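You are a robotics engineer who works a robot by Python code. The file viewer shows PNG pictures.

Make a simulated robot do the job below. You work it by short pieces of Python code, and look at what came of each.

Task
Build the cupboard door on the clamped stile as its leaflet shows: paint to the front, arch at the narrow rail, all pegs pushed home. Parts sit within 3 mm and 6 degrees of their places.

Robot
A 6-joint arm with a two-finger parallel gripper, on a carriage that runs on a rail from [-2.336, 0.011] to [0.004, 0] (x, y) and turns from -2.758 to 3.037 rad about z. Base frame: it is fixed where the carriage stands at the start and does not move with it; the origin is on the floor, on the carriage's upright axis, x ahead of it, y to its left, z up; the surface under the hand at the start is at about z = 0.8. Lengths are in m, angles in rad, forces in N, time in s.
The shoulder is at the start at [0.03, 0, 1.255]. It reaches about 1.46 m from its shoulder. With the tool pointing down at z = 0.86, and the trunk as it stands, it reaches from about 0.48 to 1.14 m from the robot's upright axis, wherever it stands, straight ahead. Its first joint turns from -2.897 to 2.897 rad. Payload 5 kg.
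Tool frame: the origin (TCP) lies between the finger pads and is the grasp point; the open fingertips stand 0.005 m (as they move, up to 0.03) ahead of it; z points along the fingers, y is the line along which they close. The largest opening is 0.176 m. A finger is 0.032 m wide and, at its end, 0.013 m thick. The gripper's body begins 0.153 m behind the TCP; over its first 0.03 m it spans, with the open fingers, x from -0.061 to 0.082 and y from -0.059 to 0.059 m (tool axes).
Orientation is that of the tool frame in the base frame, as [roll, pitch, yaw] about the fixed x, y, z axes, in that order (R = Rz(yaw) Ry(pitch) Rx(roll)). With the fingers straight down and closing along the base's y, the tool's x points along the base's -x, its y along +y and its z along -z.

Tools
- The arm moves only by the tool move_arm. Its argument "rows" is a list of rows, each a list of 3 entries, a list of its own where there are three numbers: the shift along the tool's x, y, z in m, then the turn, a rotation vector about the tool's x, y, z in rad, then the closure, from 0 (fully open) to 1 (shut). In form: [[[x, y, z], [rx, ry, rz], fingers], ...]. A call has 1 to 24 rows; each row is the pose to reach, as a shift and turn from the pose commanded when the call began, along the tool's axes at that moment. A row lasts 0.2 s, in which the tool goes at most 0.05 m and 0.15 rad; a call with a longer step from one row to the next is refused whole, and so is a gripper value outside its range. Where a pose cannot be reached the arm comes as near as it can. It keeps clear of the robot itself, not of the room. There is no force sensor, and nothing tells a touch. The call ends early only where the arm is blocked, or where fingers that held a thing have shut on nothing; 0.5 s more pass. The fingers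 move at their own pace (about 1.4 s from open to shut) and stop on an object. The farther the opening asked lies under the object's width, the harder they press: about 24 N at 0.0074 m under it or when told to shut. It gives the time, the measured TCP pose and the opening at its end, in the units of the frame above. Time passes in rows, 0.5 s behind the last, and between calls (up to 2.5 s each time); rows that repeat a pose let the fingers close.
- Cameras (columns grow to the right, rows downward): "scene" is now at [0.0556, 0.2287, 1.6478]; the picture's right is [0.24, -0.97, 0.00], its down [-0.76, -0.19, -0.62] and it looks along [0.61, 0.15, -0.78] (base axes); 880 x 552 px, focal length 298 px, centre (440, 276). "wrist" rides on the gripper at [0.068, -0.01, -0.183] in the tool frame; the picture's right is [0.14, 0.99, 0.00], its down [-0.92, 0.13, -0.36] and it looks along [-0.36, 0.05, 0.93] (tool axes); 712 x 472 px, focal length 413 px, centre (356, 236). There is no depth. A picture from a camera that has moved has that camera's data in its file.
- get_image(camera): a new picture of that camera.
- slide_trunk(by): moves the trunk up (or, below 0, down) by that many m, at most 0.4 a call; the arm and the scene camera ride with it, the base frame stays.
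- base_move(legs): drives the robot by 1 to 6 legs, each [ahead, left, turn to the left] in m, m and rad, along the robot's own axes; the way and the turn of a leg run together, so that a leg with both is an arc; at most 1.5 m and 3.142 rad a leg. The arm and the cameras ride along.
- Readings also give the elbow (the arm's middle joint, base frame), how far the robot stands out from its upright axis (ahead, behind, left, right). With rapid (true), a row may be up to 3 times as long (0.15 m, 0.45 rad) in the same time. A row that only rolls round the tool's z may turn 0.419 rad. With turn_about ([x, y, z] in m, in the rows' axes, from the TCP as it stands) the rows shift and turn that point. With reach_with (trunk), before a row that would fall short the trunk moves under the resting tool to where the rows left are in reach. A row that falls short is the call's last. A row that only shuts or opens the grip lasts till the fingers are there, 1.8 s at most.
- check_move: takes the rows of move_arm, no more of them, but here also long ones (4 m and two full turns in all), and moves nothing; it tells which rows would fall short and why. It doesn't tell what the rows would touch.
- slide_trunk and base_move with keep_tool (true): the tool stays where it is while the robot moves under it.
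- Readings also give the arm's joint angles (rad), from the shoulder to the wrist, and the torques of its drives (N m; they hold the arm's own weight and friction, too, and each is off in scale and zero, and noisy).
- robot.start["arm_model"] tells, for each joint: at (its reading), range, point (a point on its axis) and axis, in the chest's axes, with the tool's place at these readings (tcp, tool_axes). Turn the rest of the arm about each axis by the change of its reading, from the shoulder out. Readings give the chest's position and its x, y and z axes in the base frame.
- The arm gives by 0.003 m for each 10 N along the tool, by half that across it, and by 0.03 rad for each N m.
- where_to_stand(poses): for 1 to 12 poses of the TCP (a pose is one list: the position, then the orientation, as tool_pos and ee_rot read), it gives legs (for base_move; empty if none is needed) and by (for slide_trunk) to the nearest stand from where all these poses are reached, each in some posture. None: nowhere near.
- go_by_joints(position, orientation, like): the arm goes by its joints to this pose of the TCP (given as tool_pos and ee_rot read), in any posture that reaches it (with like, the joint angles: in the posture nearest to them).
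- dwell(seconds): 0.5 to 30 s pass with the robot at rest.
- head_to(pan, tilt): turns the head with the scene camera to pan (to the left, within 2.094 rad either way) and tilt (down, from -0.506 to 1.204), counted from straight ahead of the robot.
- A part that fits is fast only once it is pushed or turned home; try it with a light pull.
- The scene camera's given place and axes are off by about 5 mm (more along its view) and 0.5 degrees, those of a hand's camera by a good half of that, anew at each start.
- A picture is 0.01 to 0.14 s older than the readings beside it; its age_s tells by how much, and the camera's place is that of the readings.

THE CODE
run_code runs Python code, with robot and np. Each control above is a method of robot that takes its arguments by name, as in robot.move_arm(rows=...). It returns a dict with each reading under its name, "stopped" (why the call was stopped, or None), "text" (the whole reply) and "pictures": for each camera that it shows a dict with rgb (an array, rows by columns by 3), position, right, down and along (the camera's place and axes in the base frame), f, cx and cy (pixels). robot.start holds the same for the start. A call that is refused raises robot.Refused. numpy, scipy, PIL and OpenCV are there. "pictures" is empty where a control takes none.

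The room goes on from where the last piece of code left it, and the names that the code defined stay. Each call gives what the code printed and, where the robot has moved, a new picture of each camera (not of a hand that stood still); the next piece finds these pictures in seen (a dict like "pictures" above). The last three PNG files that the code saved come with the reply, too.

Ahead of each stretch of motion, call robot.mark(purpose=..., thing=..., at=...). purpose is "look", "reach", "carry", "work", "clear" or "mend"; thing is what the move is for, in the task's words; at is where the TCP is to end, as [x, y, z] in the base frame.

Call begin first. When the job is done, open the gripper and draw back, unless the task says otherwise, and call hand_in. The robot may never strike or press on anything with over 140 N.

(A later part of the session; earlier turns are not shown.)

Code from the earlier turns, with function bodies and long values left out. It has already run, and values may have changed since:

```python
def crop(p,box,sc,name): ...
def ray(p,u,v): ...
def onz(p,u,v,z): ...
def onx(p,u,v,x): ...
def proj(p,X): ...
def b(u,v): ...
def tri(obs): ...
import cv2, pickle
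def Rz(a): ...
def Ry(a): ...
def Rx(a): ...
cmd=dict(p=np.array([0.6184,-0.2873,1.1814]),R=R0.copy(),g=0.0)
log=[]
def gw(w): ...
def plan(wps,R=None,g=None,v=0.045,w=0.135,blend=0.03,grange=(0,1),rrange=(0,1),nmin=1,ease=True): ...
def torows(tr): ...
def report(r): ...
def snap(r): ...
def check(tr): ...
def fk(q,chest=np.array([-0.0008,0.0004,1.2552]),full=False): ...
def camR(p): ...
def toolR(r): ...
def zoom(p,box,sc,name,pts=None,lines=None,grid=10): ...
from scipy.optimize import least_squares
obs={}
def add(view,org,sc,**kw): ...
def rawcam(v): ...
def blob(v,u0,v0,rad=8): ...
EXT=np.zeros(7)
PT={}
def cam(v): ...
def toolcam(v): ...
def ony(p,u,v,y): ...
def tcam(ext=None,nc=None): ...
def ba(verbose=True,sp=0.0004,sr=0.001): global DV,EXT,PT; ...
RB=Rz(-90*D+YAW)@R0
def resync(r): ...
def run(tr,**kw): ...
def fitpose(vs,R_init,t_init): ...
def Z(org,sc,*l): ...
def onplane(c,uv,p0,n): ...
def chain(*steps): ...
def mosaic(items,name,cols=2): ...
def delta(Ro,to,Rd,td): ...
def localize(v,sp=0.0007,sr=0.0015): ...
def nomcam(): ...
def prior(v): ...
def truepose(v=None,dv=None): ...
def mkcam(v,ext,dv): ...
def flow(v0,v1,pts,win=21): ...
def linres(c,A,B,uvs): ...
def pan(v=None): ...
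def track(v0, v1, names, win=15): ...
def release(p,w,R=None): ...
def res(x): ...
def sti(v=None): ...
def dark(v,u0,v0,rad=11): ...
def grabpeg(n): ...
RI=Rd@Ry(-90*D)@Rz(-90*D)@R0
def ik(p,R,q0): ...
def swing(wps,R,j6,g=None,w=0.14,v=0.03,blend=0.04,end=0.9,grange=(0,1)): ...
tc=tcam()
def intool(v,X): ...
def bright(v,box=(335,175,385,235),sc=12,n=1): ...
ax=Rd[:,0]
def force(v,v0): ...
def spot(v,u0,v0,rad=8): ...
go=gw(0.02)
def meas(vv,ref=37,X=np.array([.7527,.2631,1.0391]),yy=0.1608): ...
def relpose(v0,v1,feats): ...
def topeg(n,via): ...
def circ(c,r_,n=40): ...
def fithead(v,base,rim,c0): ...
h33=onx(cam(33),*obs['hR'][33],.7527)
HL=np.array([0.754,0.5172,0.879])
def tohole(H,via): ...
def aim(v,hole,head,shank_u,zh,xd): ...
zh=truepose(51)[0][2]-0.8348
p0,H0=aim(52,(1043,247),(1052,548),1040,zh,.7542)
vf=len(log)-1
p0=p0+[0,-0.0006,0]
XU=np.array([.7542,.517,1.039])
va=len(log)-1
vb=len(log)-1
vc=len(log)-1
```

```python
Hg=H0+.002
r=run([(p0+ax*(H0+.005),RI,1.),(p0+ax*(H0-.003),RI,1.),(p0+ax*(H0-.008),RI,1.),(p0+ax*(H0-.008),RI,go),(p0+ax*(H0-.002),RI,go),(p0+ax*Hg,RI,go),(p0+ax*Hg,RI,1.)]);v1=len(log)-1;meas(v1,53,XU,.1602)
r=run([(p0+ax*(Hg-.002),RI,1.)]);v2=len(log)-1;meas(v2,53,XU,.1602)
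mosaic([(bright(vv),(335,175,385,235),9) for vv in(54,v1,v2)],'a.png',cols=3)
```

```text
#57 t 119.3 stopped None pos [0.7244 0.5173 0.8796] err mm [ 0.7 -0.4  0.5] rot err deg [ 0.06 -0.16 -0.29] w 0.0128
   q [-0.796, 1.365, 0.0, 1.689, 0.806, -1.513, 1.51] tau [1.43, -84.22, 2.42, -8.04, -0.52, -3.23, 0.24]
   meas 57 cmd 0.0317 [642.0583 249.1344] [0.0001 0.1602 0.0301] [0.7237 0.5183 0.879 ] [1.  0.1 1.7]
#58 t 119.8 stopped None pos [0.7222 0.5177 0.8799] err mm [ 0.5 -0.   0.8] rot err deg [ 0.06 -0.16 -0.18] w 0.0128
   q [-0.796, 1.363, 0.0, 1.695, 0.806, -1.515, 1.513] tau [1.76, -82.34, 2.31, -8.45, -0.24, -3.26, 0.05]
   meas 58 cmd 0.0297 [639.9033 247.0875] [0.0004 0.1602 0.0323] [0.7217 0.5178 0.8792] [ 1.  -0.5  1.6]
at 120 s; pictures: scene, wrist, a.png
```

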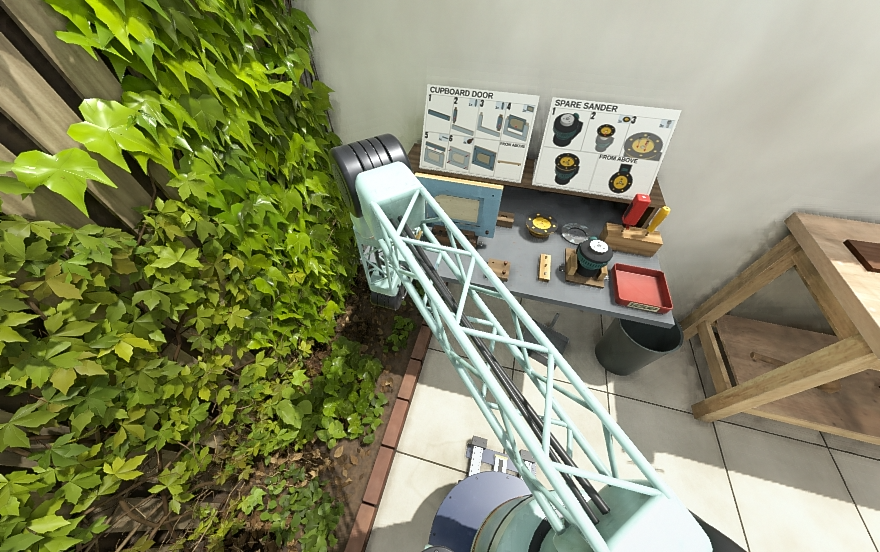

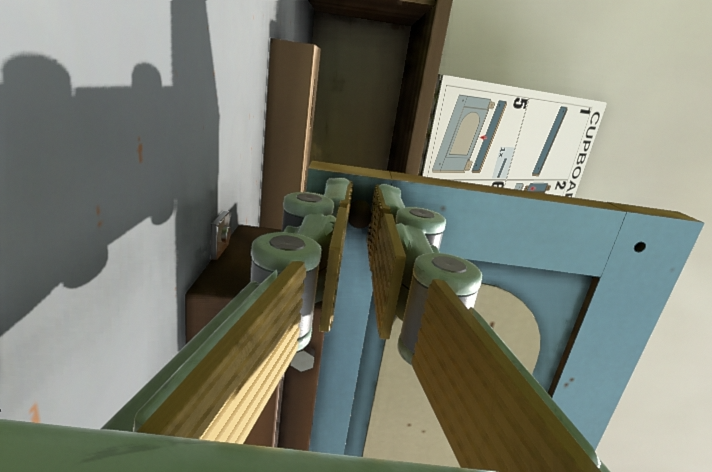

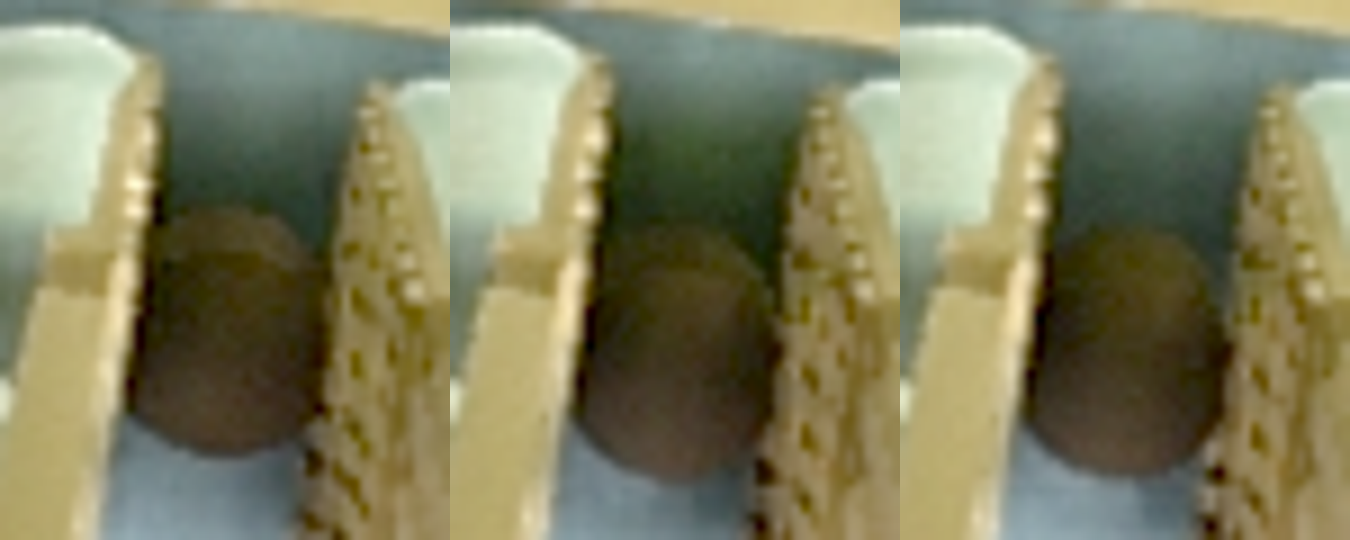

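```python
r=run([(p0+ax*(Hg+d),RI,1.) for d in(.001,.004,.004)]);meas(len(log)-1,53,XU,.1602)
robot.mark(purpose='clear',thing='peg',at=(p0).tolist())
release(p0+ax*(Hg+.0005),0.024)
r=run(plan([cmd['p']-ax*.02],v=0.012));vq=len(log)-1;meas(vq,53,XU,.1602)
mosaic([(bright(vv),(335,175,385,235),9) for vv in(57,vq-1,vq)],'c.png',cols=3)
def topeg(n,via):
    pk=PT[n];robot.mark(purpose='reach',thing='peg',at=[pk[0],pk[1],0.8565])
    b_=swing(via+[[pk[0]+.001,pk[1]-.0005,0.895],[pk[0]+.001,pk[1]-.0005,0.871]],RB,0.5,end=.88,blend=0.03,v=0.035)
    check(b_);r=run(b_);zoom(cam(len(log)-1),(290,120,440,280),6,'a.png',pts=[pk]);return r
r=topeg('pBR',[[0.665,0.49,0.92],[0.66,0.25,0.925]])
```

```text
#59 t 120.5 stopped None pos [0.7255 0.5174 0.8798] err mm [-2.2 -0.3  0.7] rot err deg [-0.06 -0.16 -0.29] w 0.0128
   q [-0.794, 1.365, 0.0, 1.689, 0.806, -1.513, 1.508] tau [5.96, -84.67, 3.3, -10.33, -0.53, -3.11, 0.1]
   meas 59 cmd 0.0357 [642.2766 248.9476] [0.0002 0.1602 0.03  ] [0.7245 0.5184 0.8789] [ 9.  -0.1  1.1]
release None 0.0232
#60 t 122.3 stopped None pos [0.7055 0.5182 0.8805] err mm [1.3 0.4 1.4] rot err deg [ 0.06  0.01 -0.18] w 0.0232
   q [-0.813, 1.36, 0.0, 1.728, 0.819, -1.534, 1.532] tau [1.37, -81.98, 2.94, -7.74, -0.34, -3.38, 0.19]
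   meas 60 cmd 0.0122 [621.7993 235.0734] [0.0009 0.1602 0.0497] [0.705  0.5176 0.8795] [-0.2 -0.5  1.8]
from [-0.8114  1.361   0.      1.7276  0.8167 -1.5343  1.5321] to [-0.2187  0.9353  0.      1.7425 -0.0001  0.464   1.7934]
19 rows; every row is in reach
#61 t 126.6 stopped None pos [0.6612 0.1736 0.8718] err mm [ 0.8 -1.1  0.8] rot err deg [ 0.12  0.21 -0.11] w 0.0232
   q [-0.218, 0.935, 0.0, 1.74, 0.003, 0.468, 1.789] tau [1.15, -76.93, 2.92, -12.04, -0.09, 0.25, 0.0]
at 127 s; pictures: scene, wrist, c.png, a.png
```

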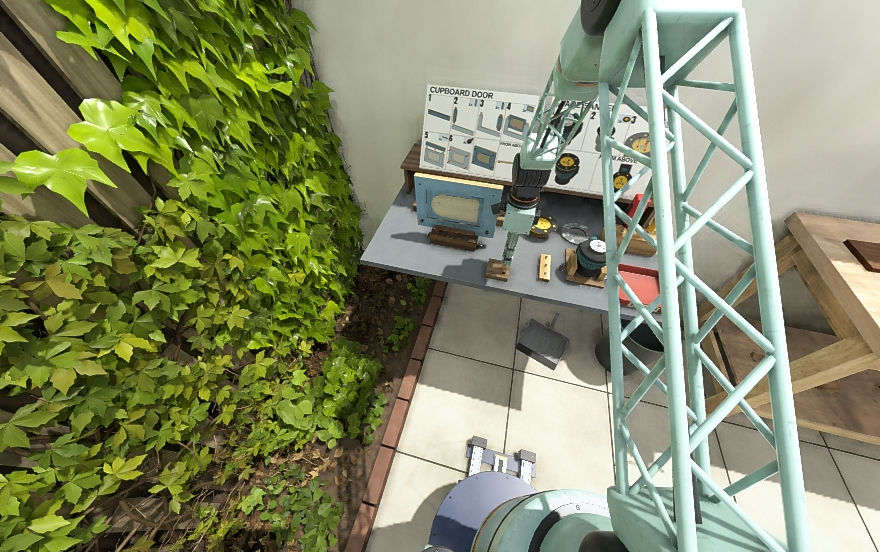

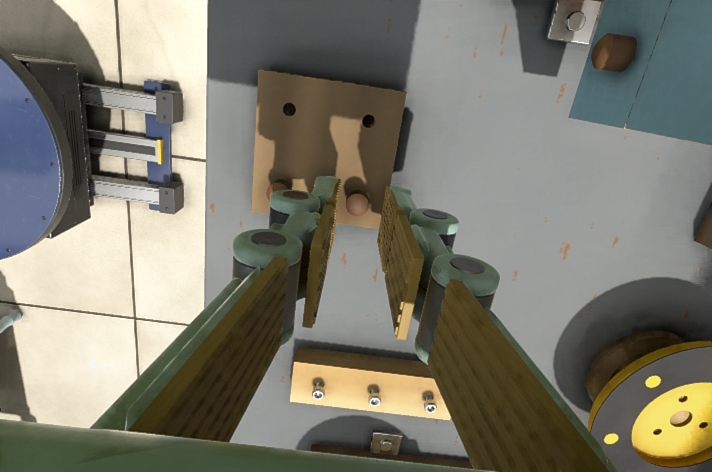

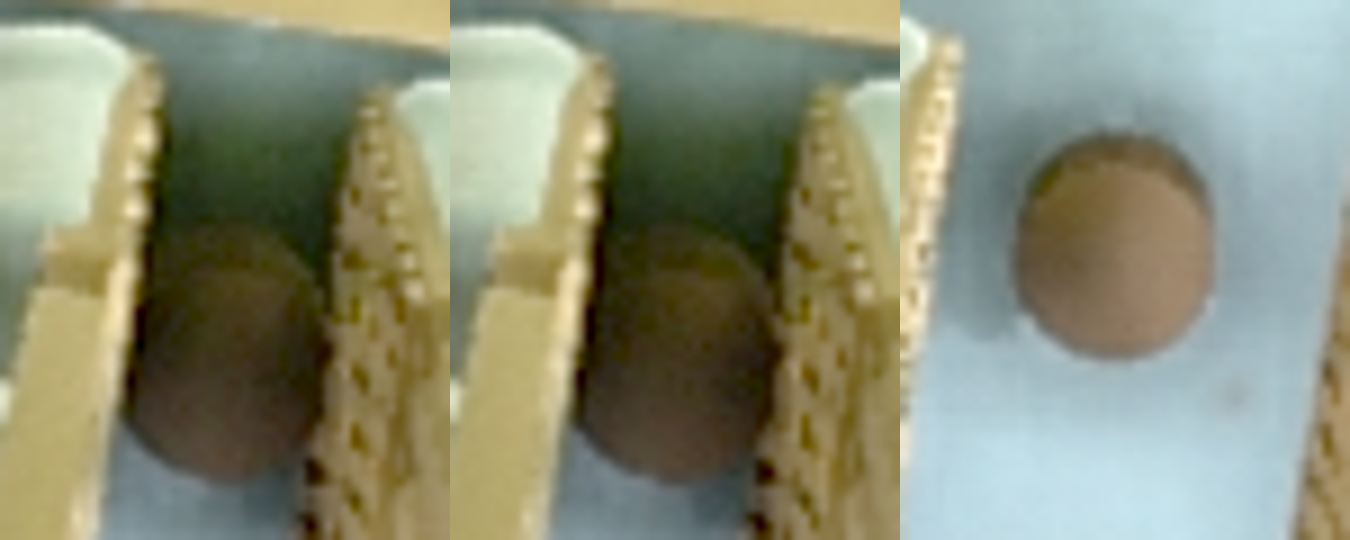

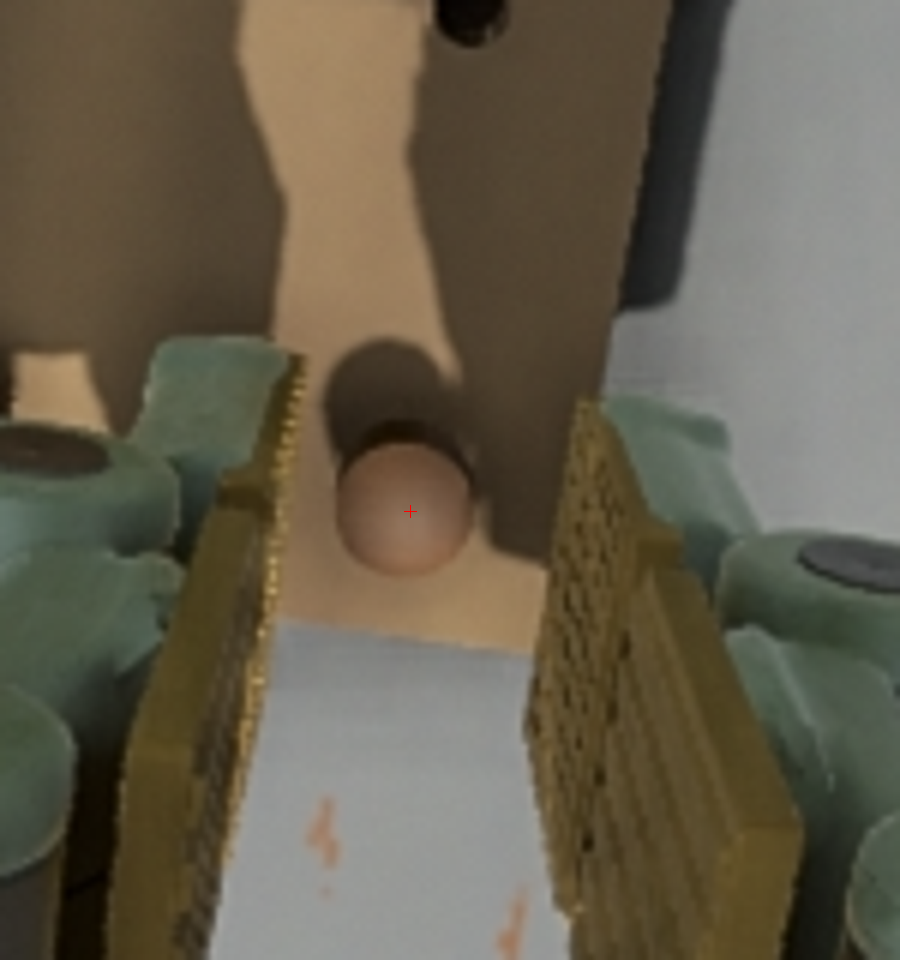

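```python
add(61,(290,120),6,pBR=(405,510));obs['dot2'][61]=blob(61,653,382,12);obs['dot3'][61]=blob(61,611,439,12);localize(61)
zoom(cam(61),(560,10,660,135),9,'b.png',lines=[circ(h33-[0,0,.0007],.0065),circ(h33-[.009,0,.0007],.0065)],pts=[PT['sbFR'],PT['sFR']])
HUR=np.array([0.7527,0.2635,1.0388])
grabpeg('pBR');zh=truepose()[0][2]-0.8348;print(zh)
robot.mark(purpose='carry',thing='peg',at=(HUR-ax*.03).tolist())
r=tohole(HUR,[[0.655,0.25,1.03]])
```

```text
dv [ 0.0005  0.      0.     -0.0003  0.0001  0.0008] res px [ 0.   0.1  0.1  0.1 -0.1 -0.2]
#62 t 128.1 stopped None pos [0.661  0.1759 0.8568] err mm [1.6 0.4 0.7] rot err deg [-0.06 -0.09 -0.11] w 0.0127
   q [-0.222, 0.953, 0.0, 1.742, 0.002, 0.447, 1.794] tau [1.78, -76.32, 2.8, -12.35, -0.23, 0.46, -0.07]
0.021779502461875988
from [-0.22    0.919   0.      1.7463 -0.0001  0.4765  1.7947] to [-0.5046  1.1023 -0.      2.2478  0.5187 -1.7523  1.6735]
21 rows; every row is in reach
#63 t 132.8 stopped None pos [0.6918 0.2639 1.0384] err mm [ 1.1  0.1 -0.4] rot err deg [ 0.29 -0.22 -0.01] w 0.0127
   q [-0.506, 1.103, 0.0, 2.248, 0.52, -1.756, 1.681] tau [0.61, -71.44, 2.98, -2.44, 0.2, -3.08, -0.07]
at 133 s; pictures: scene, wrist, b.png, a.png
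```

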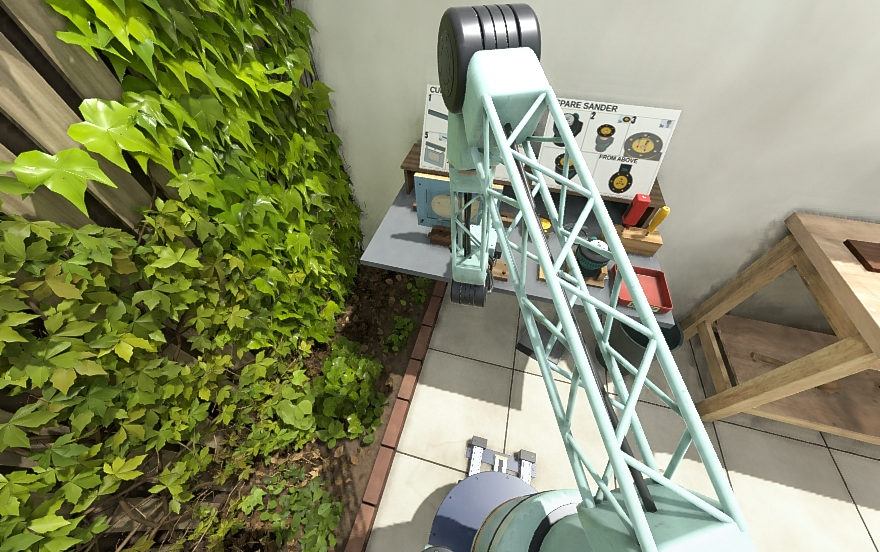

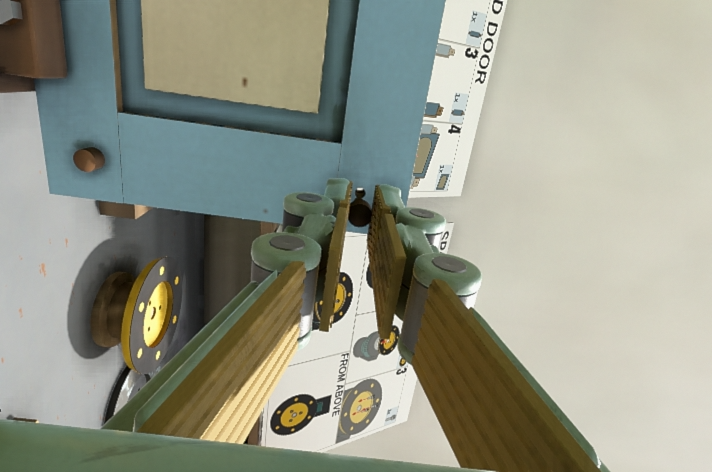

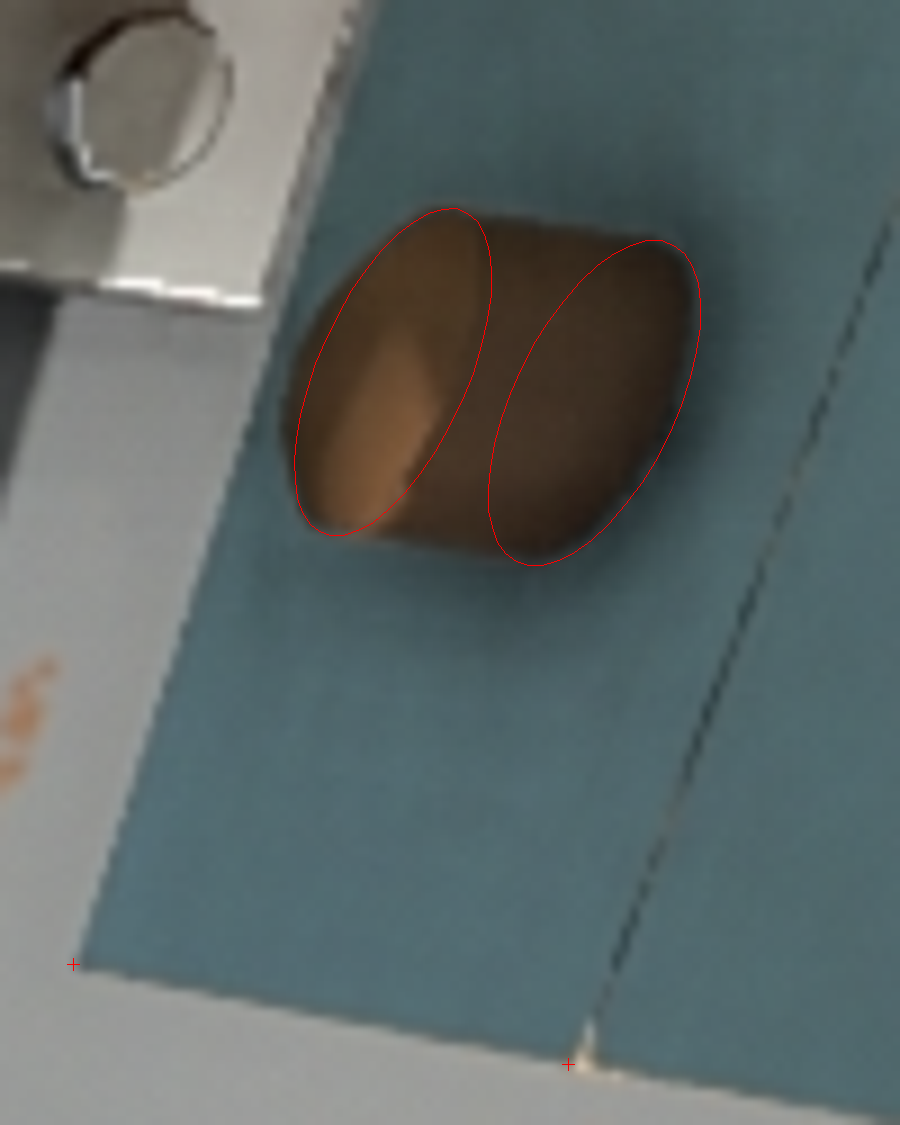

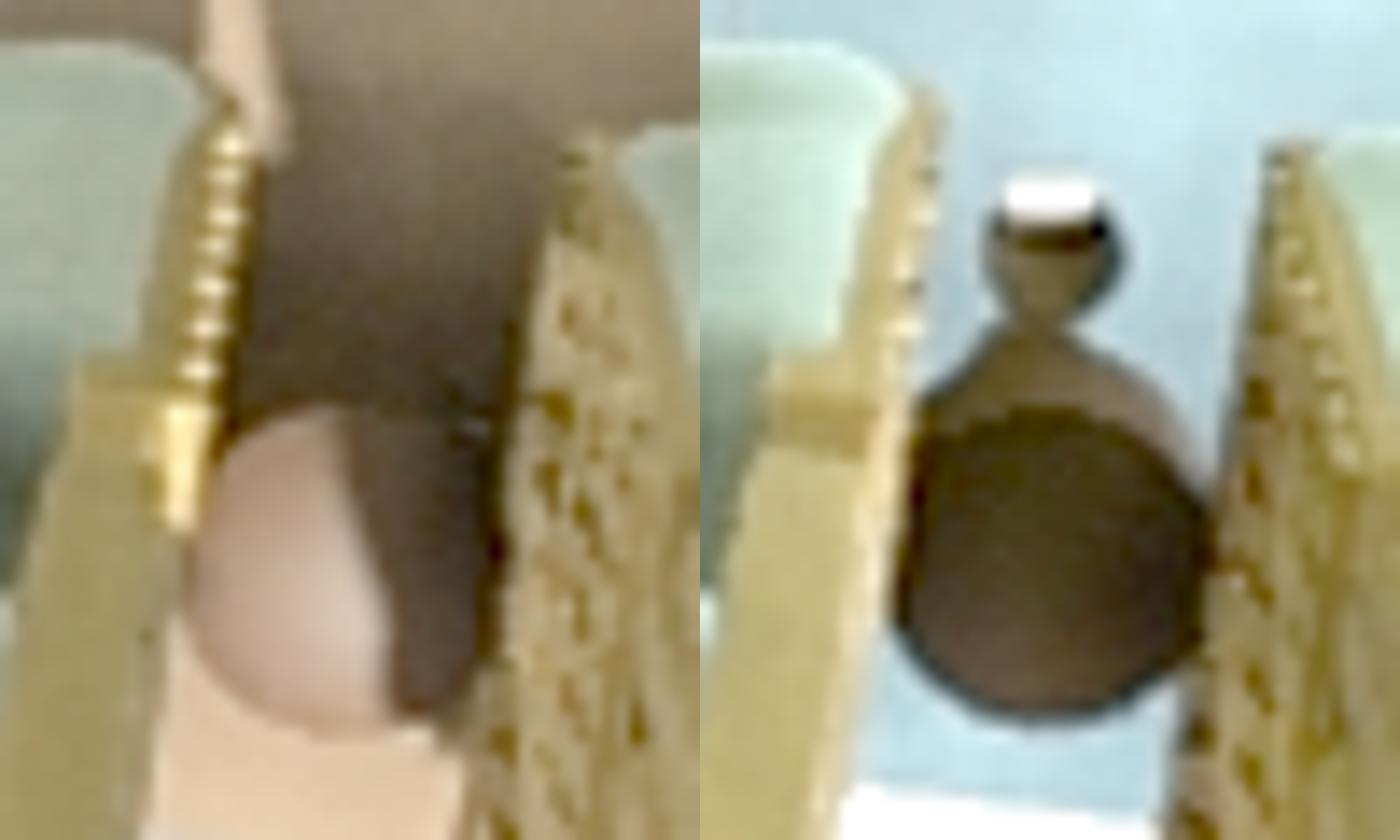

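```python
p1,H0=aim(63,(1052,250),(1050,568),1037,zh,.7527)
p0=cmd['p']+(p1-cmd['p'])*[1,.7,1]
robot.mark(purpose='work',thing='peg',at=(p0+ax*H0).tolist())
r=run([(p0+ax*d,RI,1.) for d in(.004,.009,.0125,.016)]);vf=len(log)-1;print(force(vf,vf-1))
mosaic([(bright(vv),(335,175,385,235),14) for vv in(vf-1,vf)],'a.png')
```

```text
hole [0.0011 0.0006 0.0623] head [-0.0001  0.0005  0.0218] shank y -0.0001 lat [0.     0.0012 0.0007] home 0.03127516003417513
#64 t 134.0 stopped None pos [0.7073 0.2633 1.041 ] err mm [ 0.6 -1.2  1.5] rot err deg [ 0.23 -0.1  -0.06] w 0.0127
   q [-0.494, 1.1, 0.0, 2.218, 0.508, -1.726, 1.662] tau [0.33, -72.79, 2.25, -3.92, 0.04, -3.06, 0.17]
[2.7 0.8 0.1]
at 134 s; pictures: scene, wrist, a.png
```

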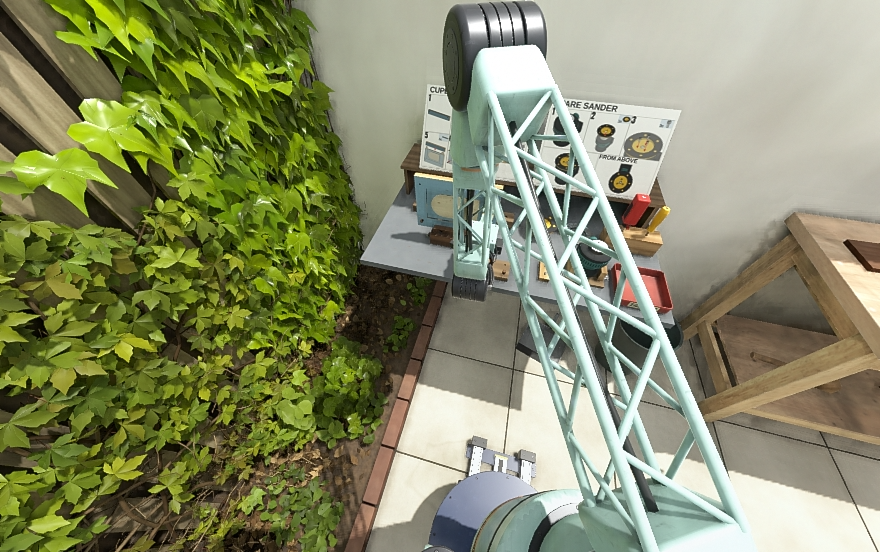

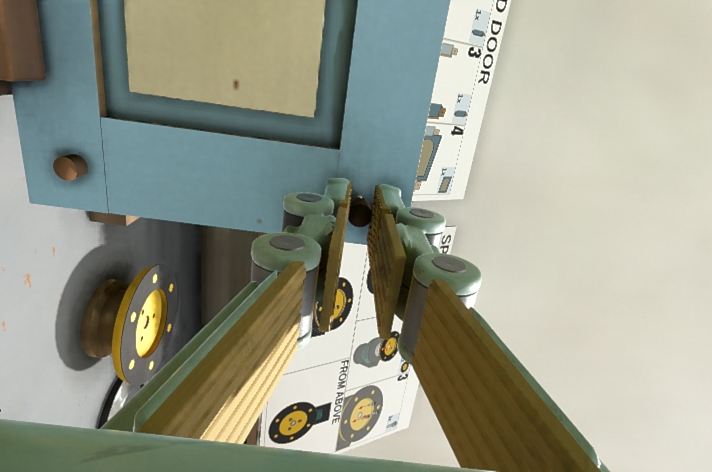

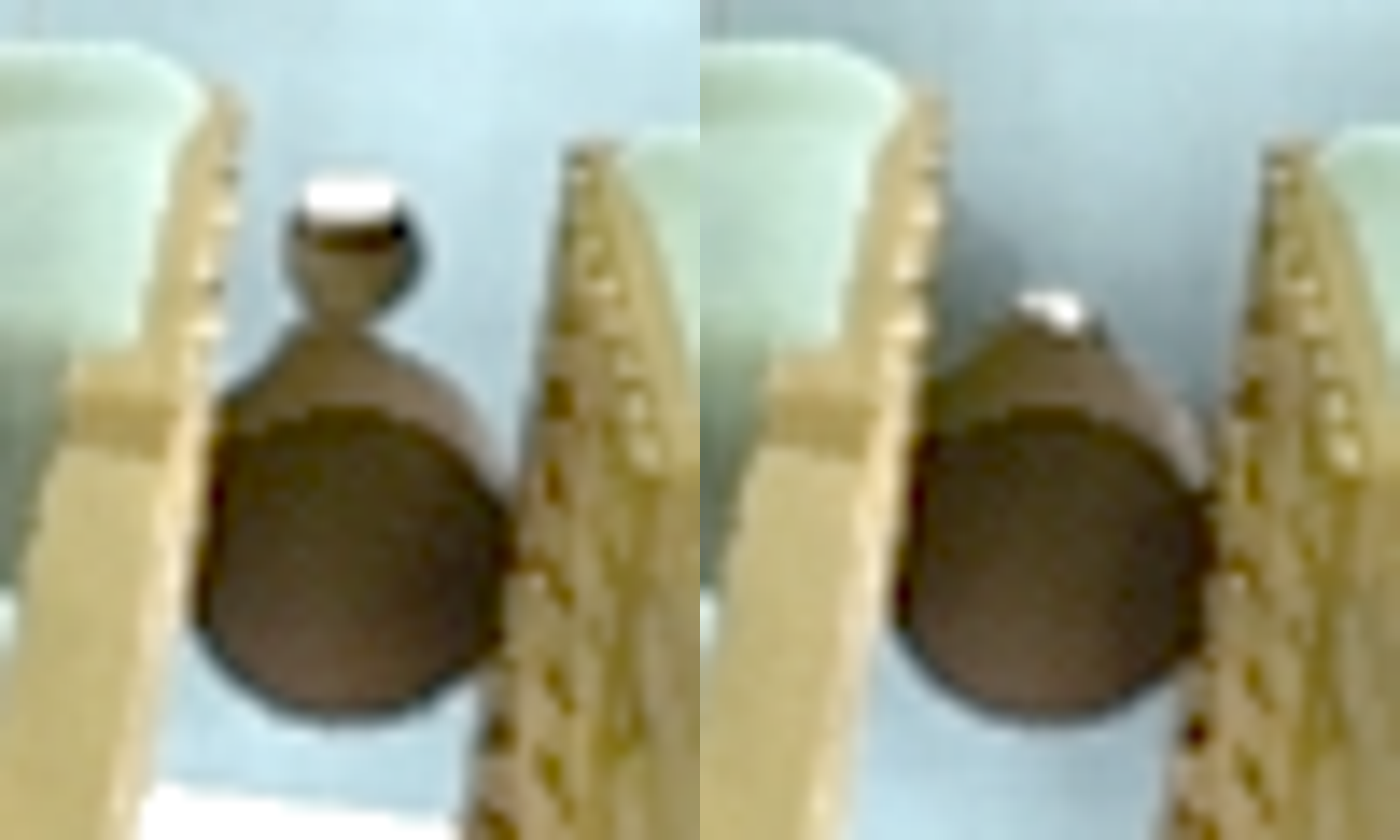

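```python
p0=p0+[0,0.0003,0]
r=run([(p0+ax*d,RI,1.) for d in(.020,.024,.028,H0+.001,H0+.004,H0+.006)]);va=len(log)-1;print(force(va,63),truepose()[0])
mosaic([(bright(vv),(335,175,385,235),14) for vv in(va-1,va)],'a.png')
zoom(cam(va),(0,110,400,270),3.5,'b.png',pts=[PT['sbFR'],PT['sFR'],[.7527,.2915,1.0236]])
```

```text
#65 t 135.3 stopped None pos [0.7273 0.2639 1.0397] err mm [-0.7 -0.8  0.2] rot err deg [ 0.23 -0.1  -0.18] w 0.0127
   q [-0.478, 1.096, 0.0, 2.18, 0.489, -1.693, 1.641] tau [1.83, -73.43, 2.14, -4.6, -0.29, -3.06, 0.2]
[ 5.8  1.  -0.1] [0.7268 0.2648 1.0397]
at 135 s; pictures: scene, wrist, a.png, b.png
```

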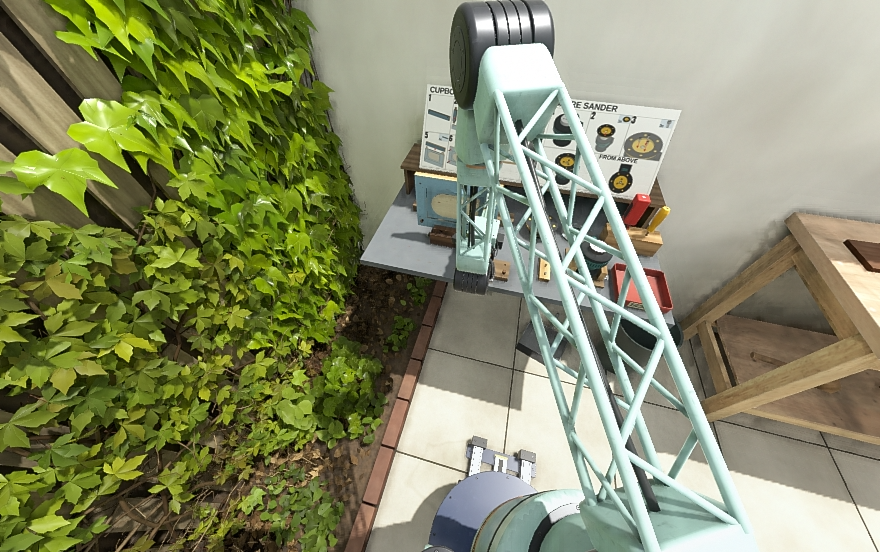

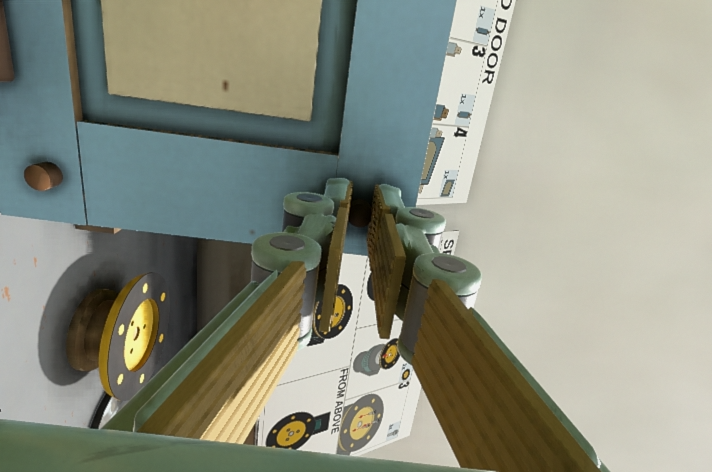

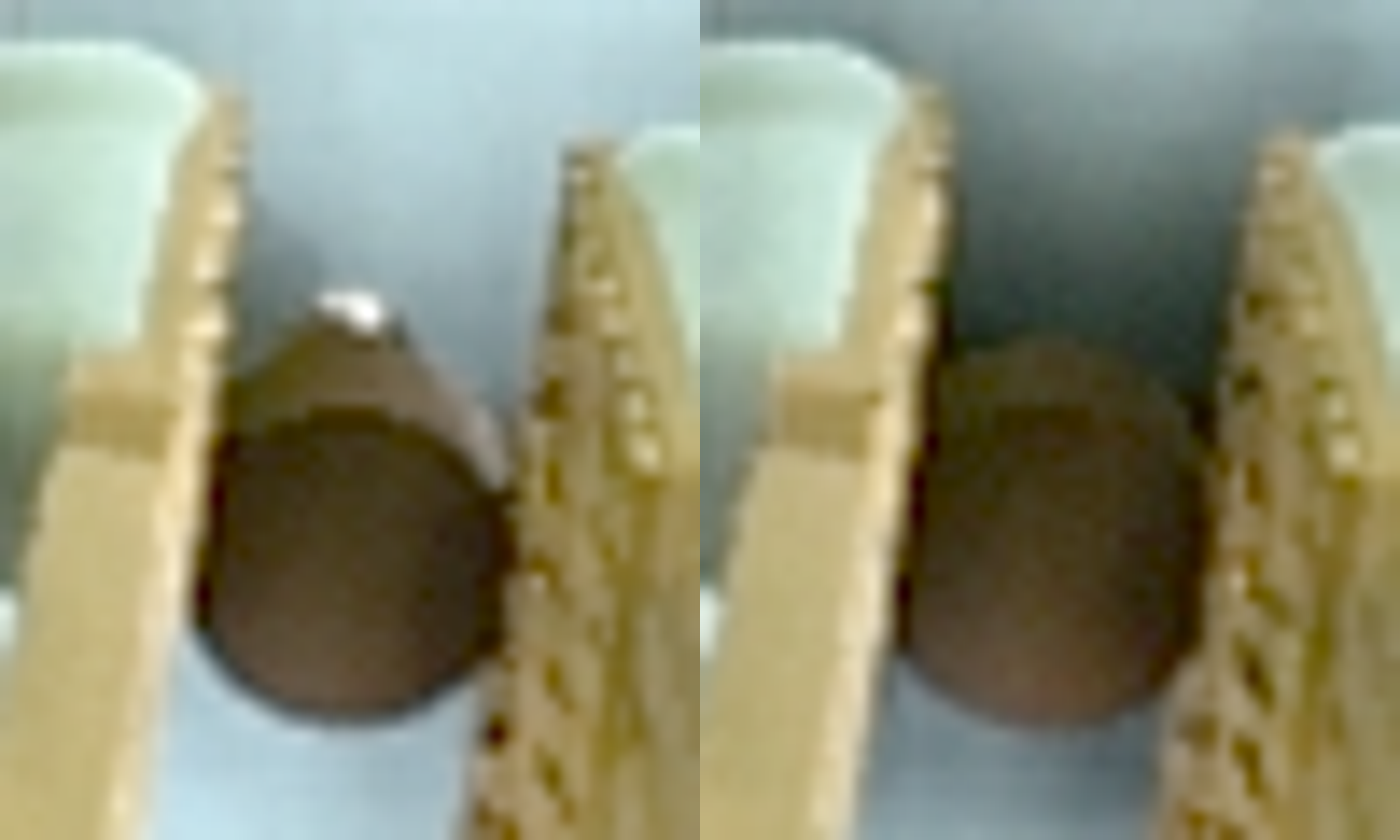

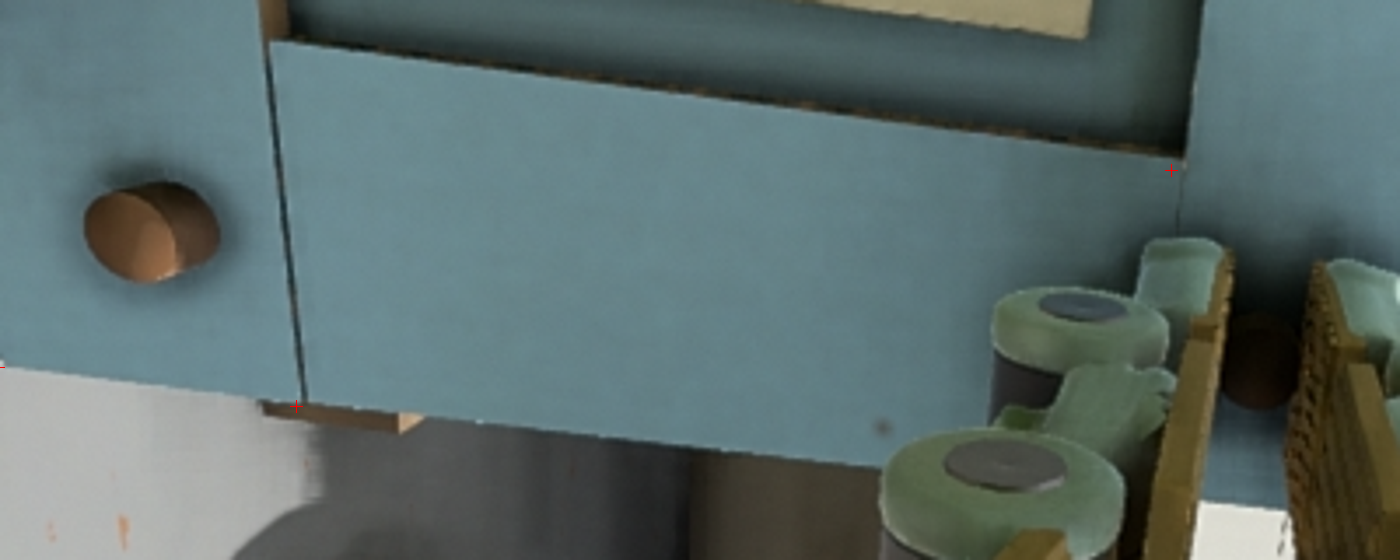

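```python
r=run([(p0+ax*(H0+.008),RI,1.)]);va=len(log)-1;print(force(va,63),truepose()[0])
robot.mark(purpose='clear',thing='peg',at=(p0+ax*.012).tolist())
release(p0+ax*(H0+.0055),0.024)
r=run([(p0+ax*(H0+d),RI,cmd['g']) for d in(.003,0,-.003,-.010,-.018)]);vq=len(log)-1
mosaic([(bright(vv),(335,175,385,235),9) for vv in(va-1,va,vq)],'a.png',cols=3)
zoom(cam(vq),(0,100,450,270),3.2,'b.png',pts=[PT['sbFR'],PT['sFR'],[.7527,.2915,1.0236]])
```

```text
#66 t 135.8 stopped None pos [0.7275 0.264  1.0397] err mm [-2.5 -0.7  0.2] rot err deg [ 0.23 -0.05 -0.18] w 0.0127
   q [-0.478, 1.096, 0.0, 2.18, 0.489, -1.689, 1.639] tau [2.59, -73.82, 2.88, -6.1, -0.58, -2.93, 0.02]
[ 9.7  1.6 -0.6] [0.727  0.265  1.0398]
release None 0.0236
#67 t 138.1 stopped None pos [0.7052 0.2644 1.0403] err mm [ 1.2 -0.4  0.8] rot err deg [ 0.29  0.12 -0.23] w 0.0236
   q [-0.496, 1.098, 0.0, 2.224, 0.508, -1.728, 1.663] tau [0.69, -71.94, 2.47, -3.41, 0.1, -3.44, 0.09]
at 138 s; pictures: scene, wrist, a.png, b.png
```

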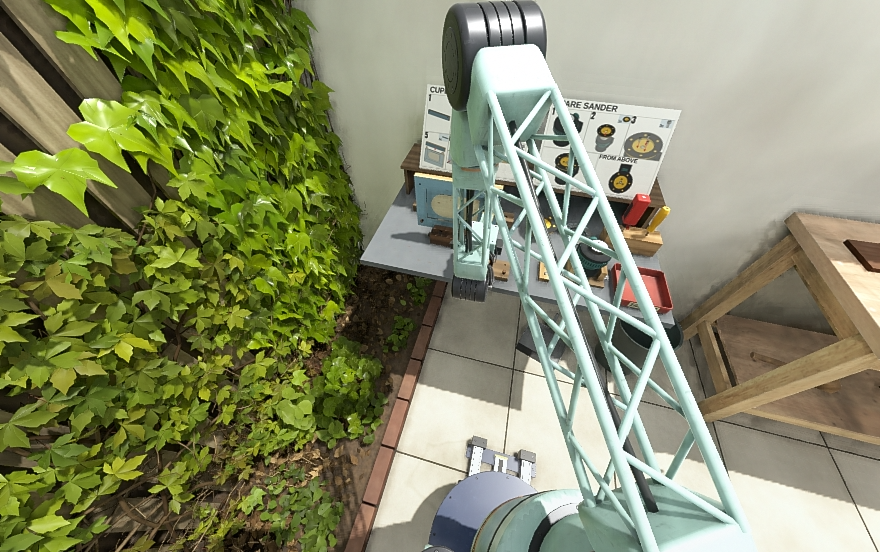

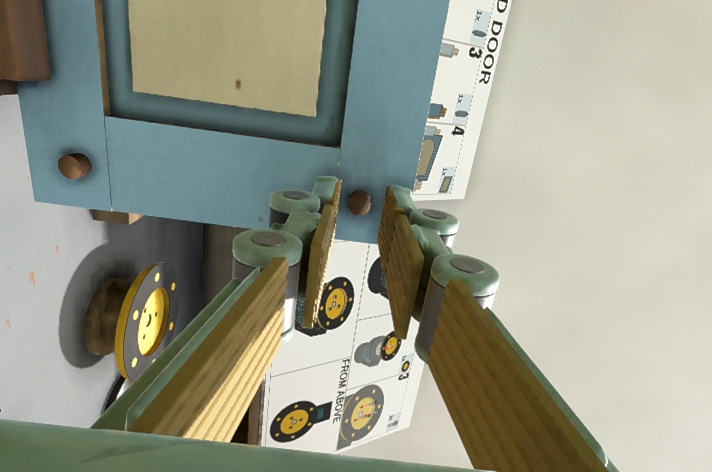

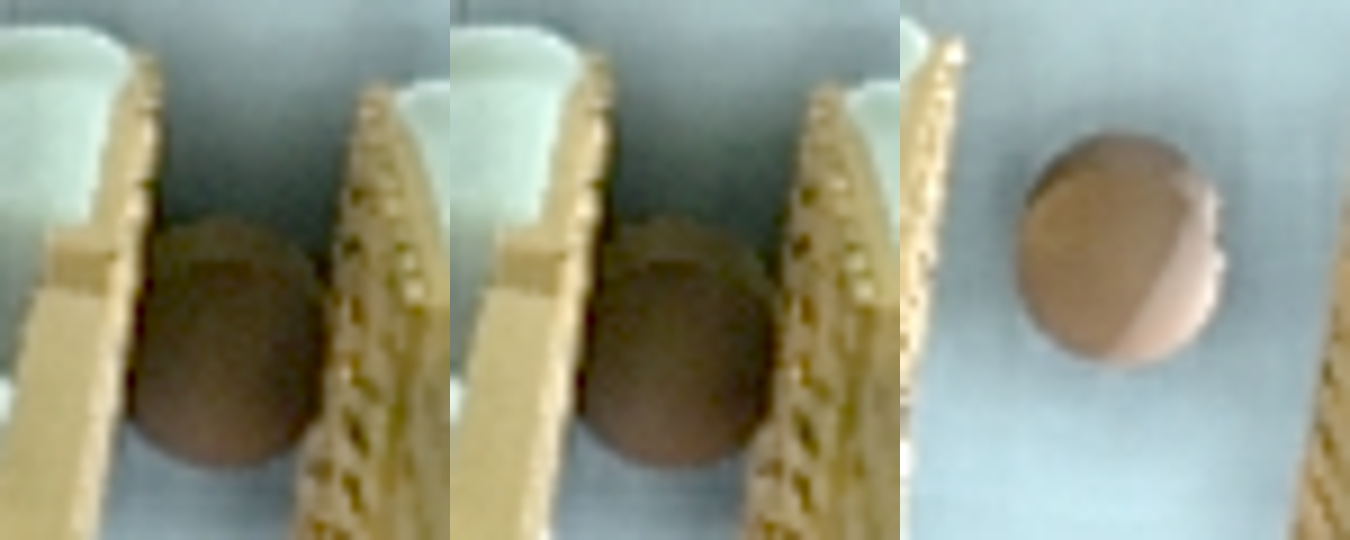

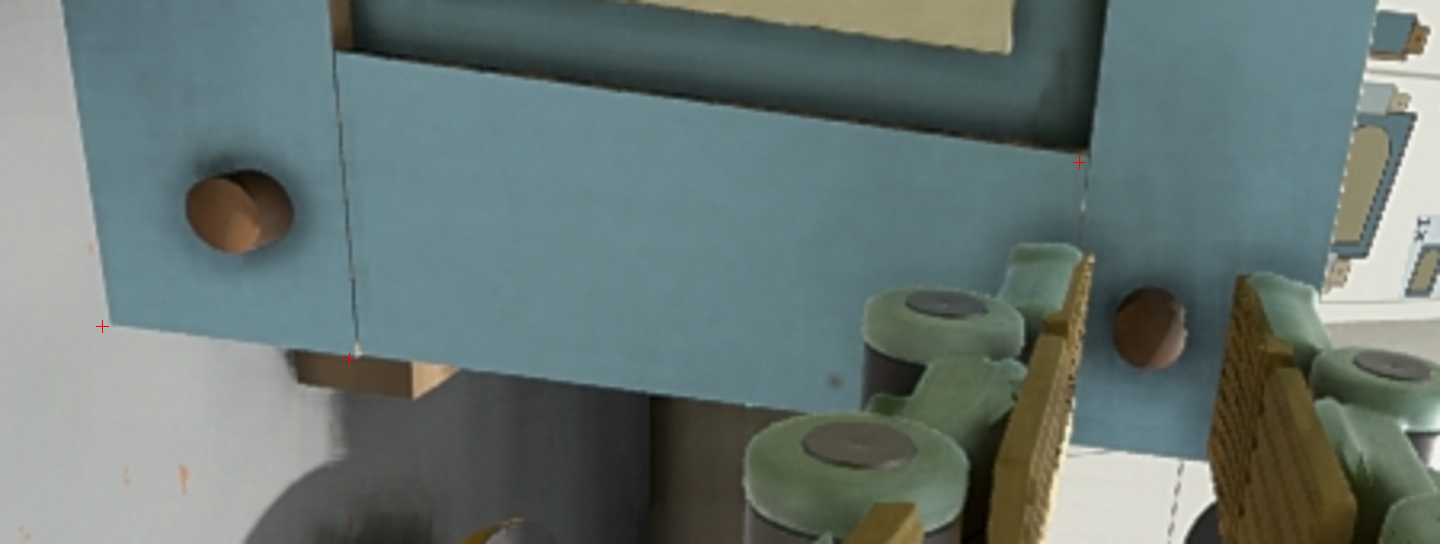

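```python
def lk(v0,v1,uv,win=21,lev=2,key='W',guess=None):
    a=cv2.cvtColor(log[v0][key]['rgb'],cv2.COLOR_RGB2GRAY);b_=cv2.cvtColor(log[v1][key]['rgb'],cv2.COLOR_RGB2GRAY)
    b_=np.clip(b_*(a.mean()/b_.mean()),0,255).astype(np.uint8);uv=np.float32(uv)
    if guess is None: o,st,er=cv2.calcOpticalFlowPyrLK(a,b_,(uv-.5).reshape(-1,1,2),None,winSize=(win,win),maxLevel=lev)
    else: o,st,er=cv2.calcOpticalFlowPyrLK(a,b_,(uv-.5).reshape(-1,1,2),(np.float32(guess)-.5).reshape(-1,1,2),winSize=(win,win),maxLevel=0,flags=cv2.OPTFLOW_USE_INITIAL_FLOW)
    return o.reshape(-1,2)+.5
c0=cam(64)
st=[((29,203),'x',.7527),((68,167),'x',.744),((45,79),'x',.75),((150,322),'z',.845),((138,367),'z',.8476),((157,277),'z',.8476),((293,421),'x',1.02),((363,408),'x',1.07),((478,55),'x',1.11),((455,128),'x',1.10),((125,224),'z',.833)]
X=np.array([(onx if k=='x' else onz)(c0,*uv,d) for uv,k,d in st]);o=lk(64,67,[q[0] for q in st])
sol=least_squares(lambda d:((proj(mkcam(64,EXT,d),X)-o)/.1).ravel(),np.zeros(6),x_scale=.001,loss='soft_l1');print(sol.x,(sol.fun*.1).round(2))
c1=mkcam(64,EXT,sol.x)
fe=[(340,149),(259,220.5),(316,117),(236,84),(101,117),(361,243)]
o=lk(64,67,fe,13,1)
for uv,q in zip(fe,o):
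    X=onx(c0,*uv,.7527);print(X,(q-proj(c1,X)[0]).round(2),'per mm x',(proj(c1,X+[.001,0,0])-proj(c1,X))[0].round(2),'y',(proj(c1,X+[0,.001,0])-proj(c1,X))[0].round(2))
mosaic([(log[vv]['S'],(410,165,510,240),7) for vv in(61,64,66,67)],'a.png')
for vv in(64,66,67): print(vv,lk(63,vv,[(416,176),(430,178),(501,187)],9,0,'S')-np.array([(416,176),(430,178),(501,187)]))
print((proj(log[63]['S'],np.array([.754,.5,1.069]))-proj(log[63]['S'],np.array([.753,.5,1.069]))))
```

```text
[-0.0027 -0.0001 -0.0002  0.0001  0.0035  0.0006] [ 0.12 -0.02  0.02 -0.05 -0.1   0.01  0.06 -0.04 -0.22  0.14  0.15 -0.04  0.03 -0.04 -0.02 -0.05  0.04  0.05 -0.01  0.01 -0.2   0.6 ]
[0.7527 0.2925 1.0253] [-0.28 -0.56] per mm x [ 0.07 -0.31] y [ 0.22 -1.8 ]
[0.7527 0.2445 0.9832] [-0.3  -0.12] per mm x [ 0.37 -0.55] y [ 0.09 -1.58]
[0.7527 0.3076 1.0105] [ 1.07 -0.24] per mm x [ 0.17 -0.18] y [ 0.19 -1.9 ]
[0.7527 0.3184 0.9675] [-0.12 -0.03] per mm x [ 0.51 -0.05] y [ 0.06 -2.  ]
[0.7527 0.2918 0.8962] [-0.33 -0.31] per mm x [ 1.05 -0.18] y [-0.16 -1.89]
[0.7527 0.2386 1.0446] [10.33  1.31] per mm x [-0.01 -0.63] y [ 0.23 -1.51]
64 [[ 0.0152 -0.0512]
 [ 0.7721  0.0274]
 [ 0.1183  0.0023]]
66 [[ 0.4431 -0.9835]
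 [ 0.1085 -1.0345]
 [ 1.2196 -0.5914]]
67 [[ 0.0054 -0.0797]
 [ 0.8587  0.0227]
 [ 0.1704  0.2256]]
[[ 0.0815 -0.1656]]
at 138 s; pictures: a.png
```

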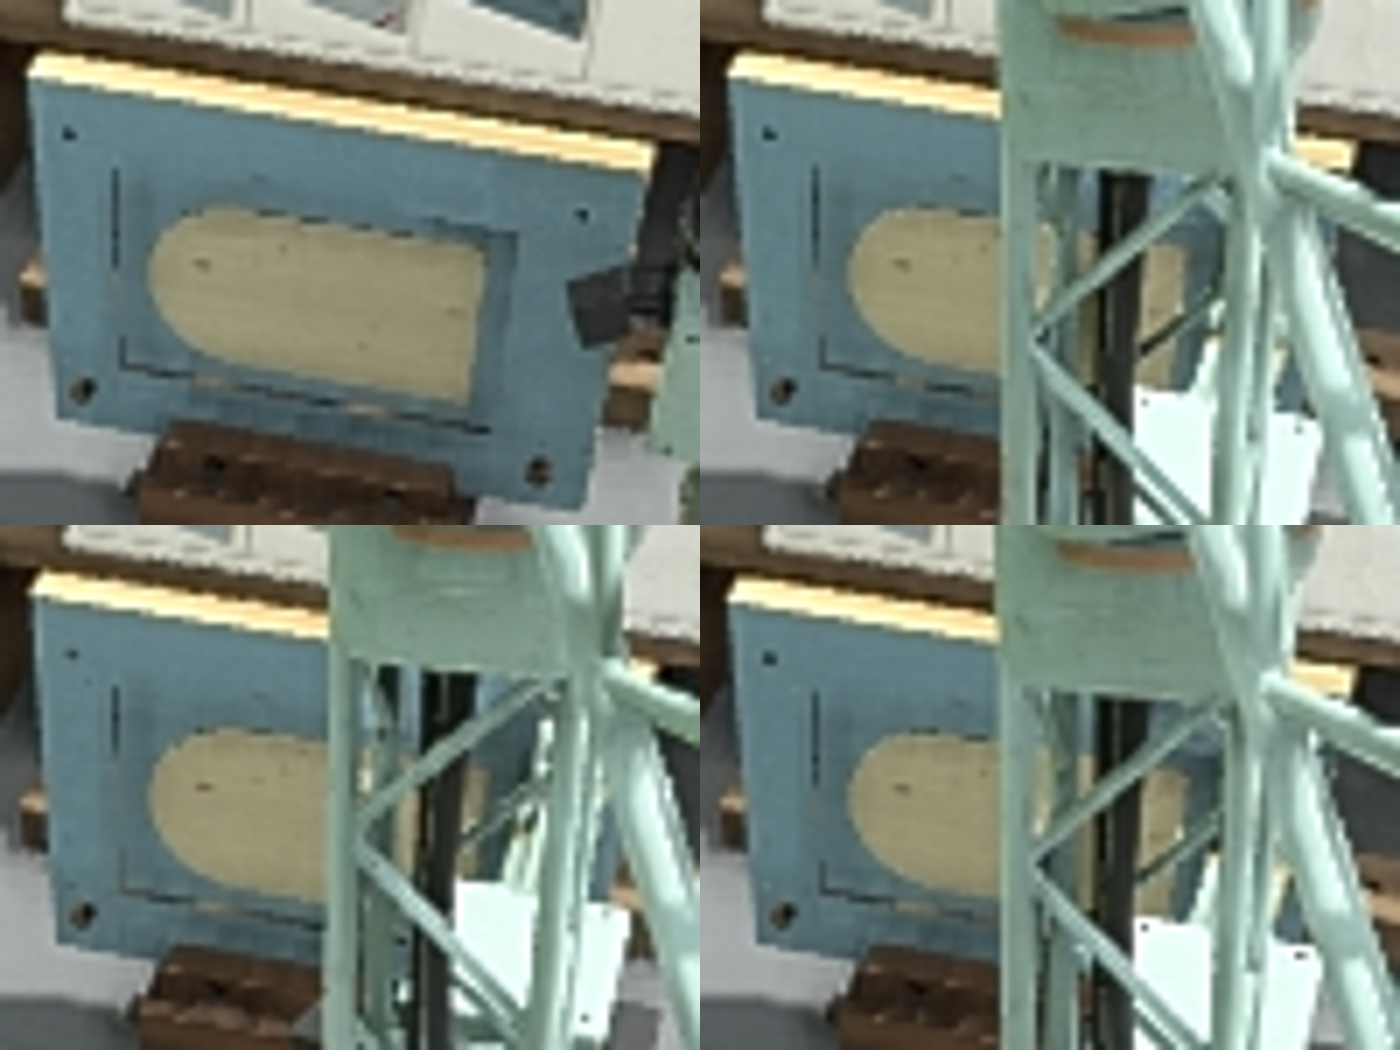

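```python
r=topeg('pFR',[[0.66,0.255,1.035],[0.622,0.185,0.94]])
v=len(log)-1
zoom(cam(v),(612,10,712,150),7,'b.png',lines=[circ(h33-[0,0,.0007],.0065),circ(h33-[.009,0,.0007],.0065)],pts=[PT['sbFR'],PT['sFR']])
```

```text
from [-0.4948  1.099   0.      2.2235  0.5064 -1.7291  1.658 ] to [-0.2318  0.9025  0.      1.8512 -0.0001  0.3882  1.8065]
16 rows; every row is in reach
#68 t 141.8 stopped None pos [0.6179 0.1758 0.8716] err mm [1.5 0.8 0.6] rot err deg [ 0.06  0.15 -0.05] w 0.0236
   q [-0.232, 0.904, 0.0, 1.847, 0.005, 0.394, 1.803] tau [1.61, -74.4, 3.39, -11.41, -0.28, 0.33, 0.04]
at 142 s; pictures: scene, wrist, a.png, b.png
```

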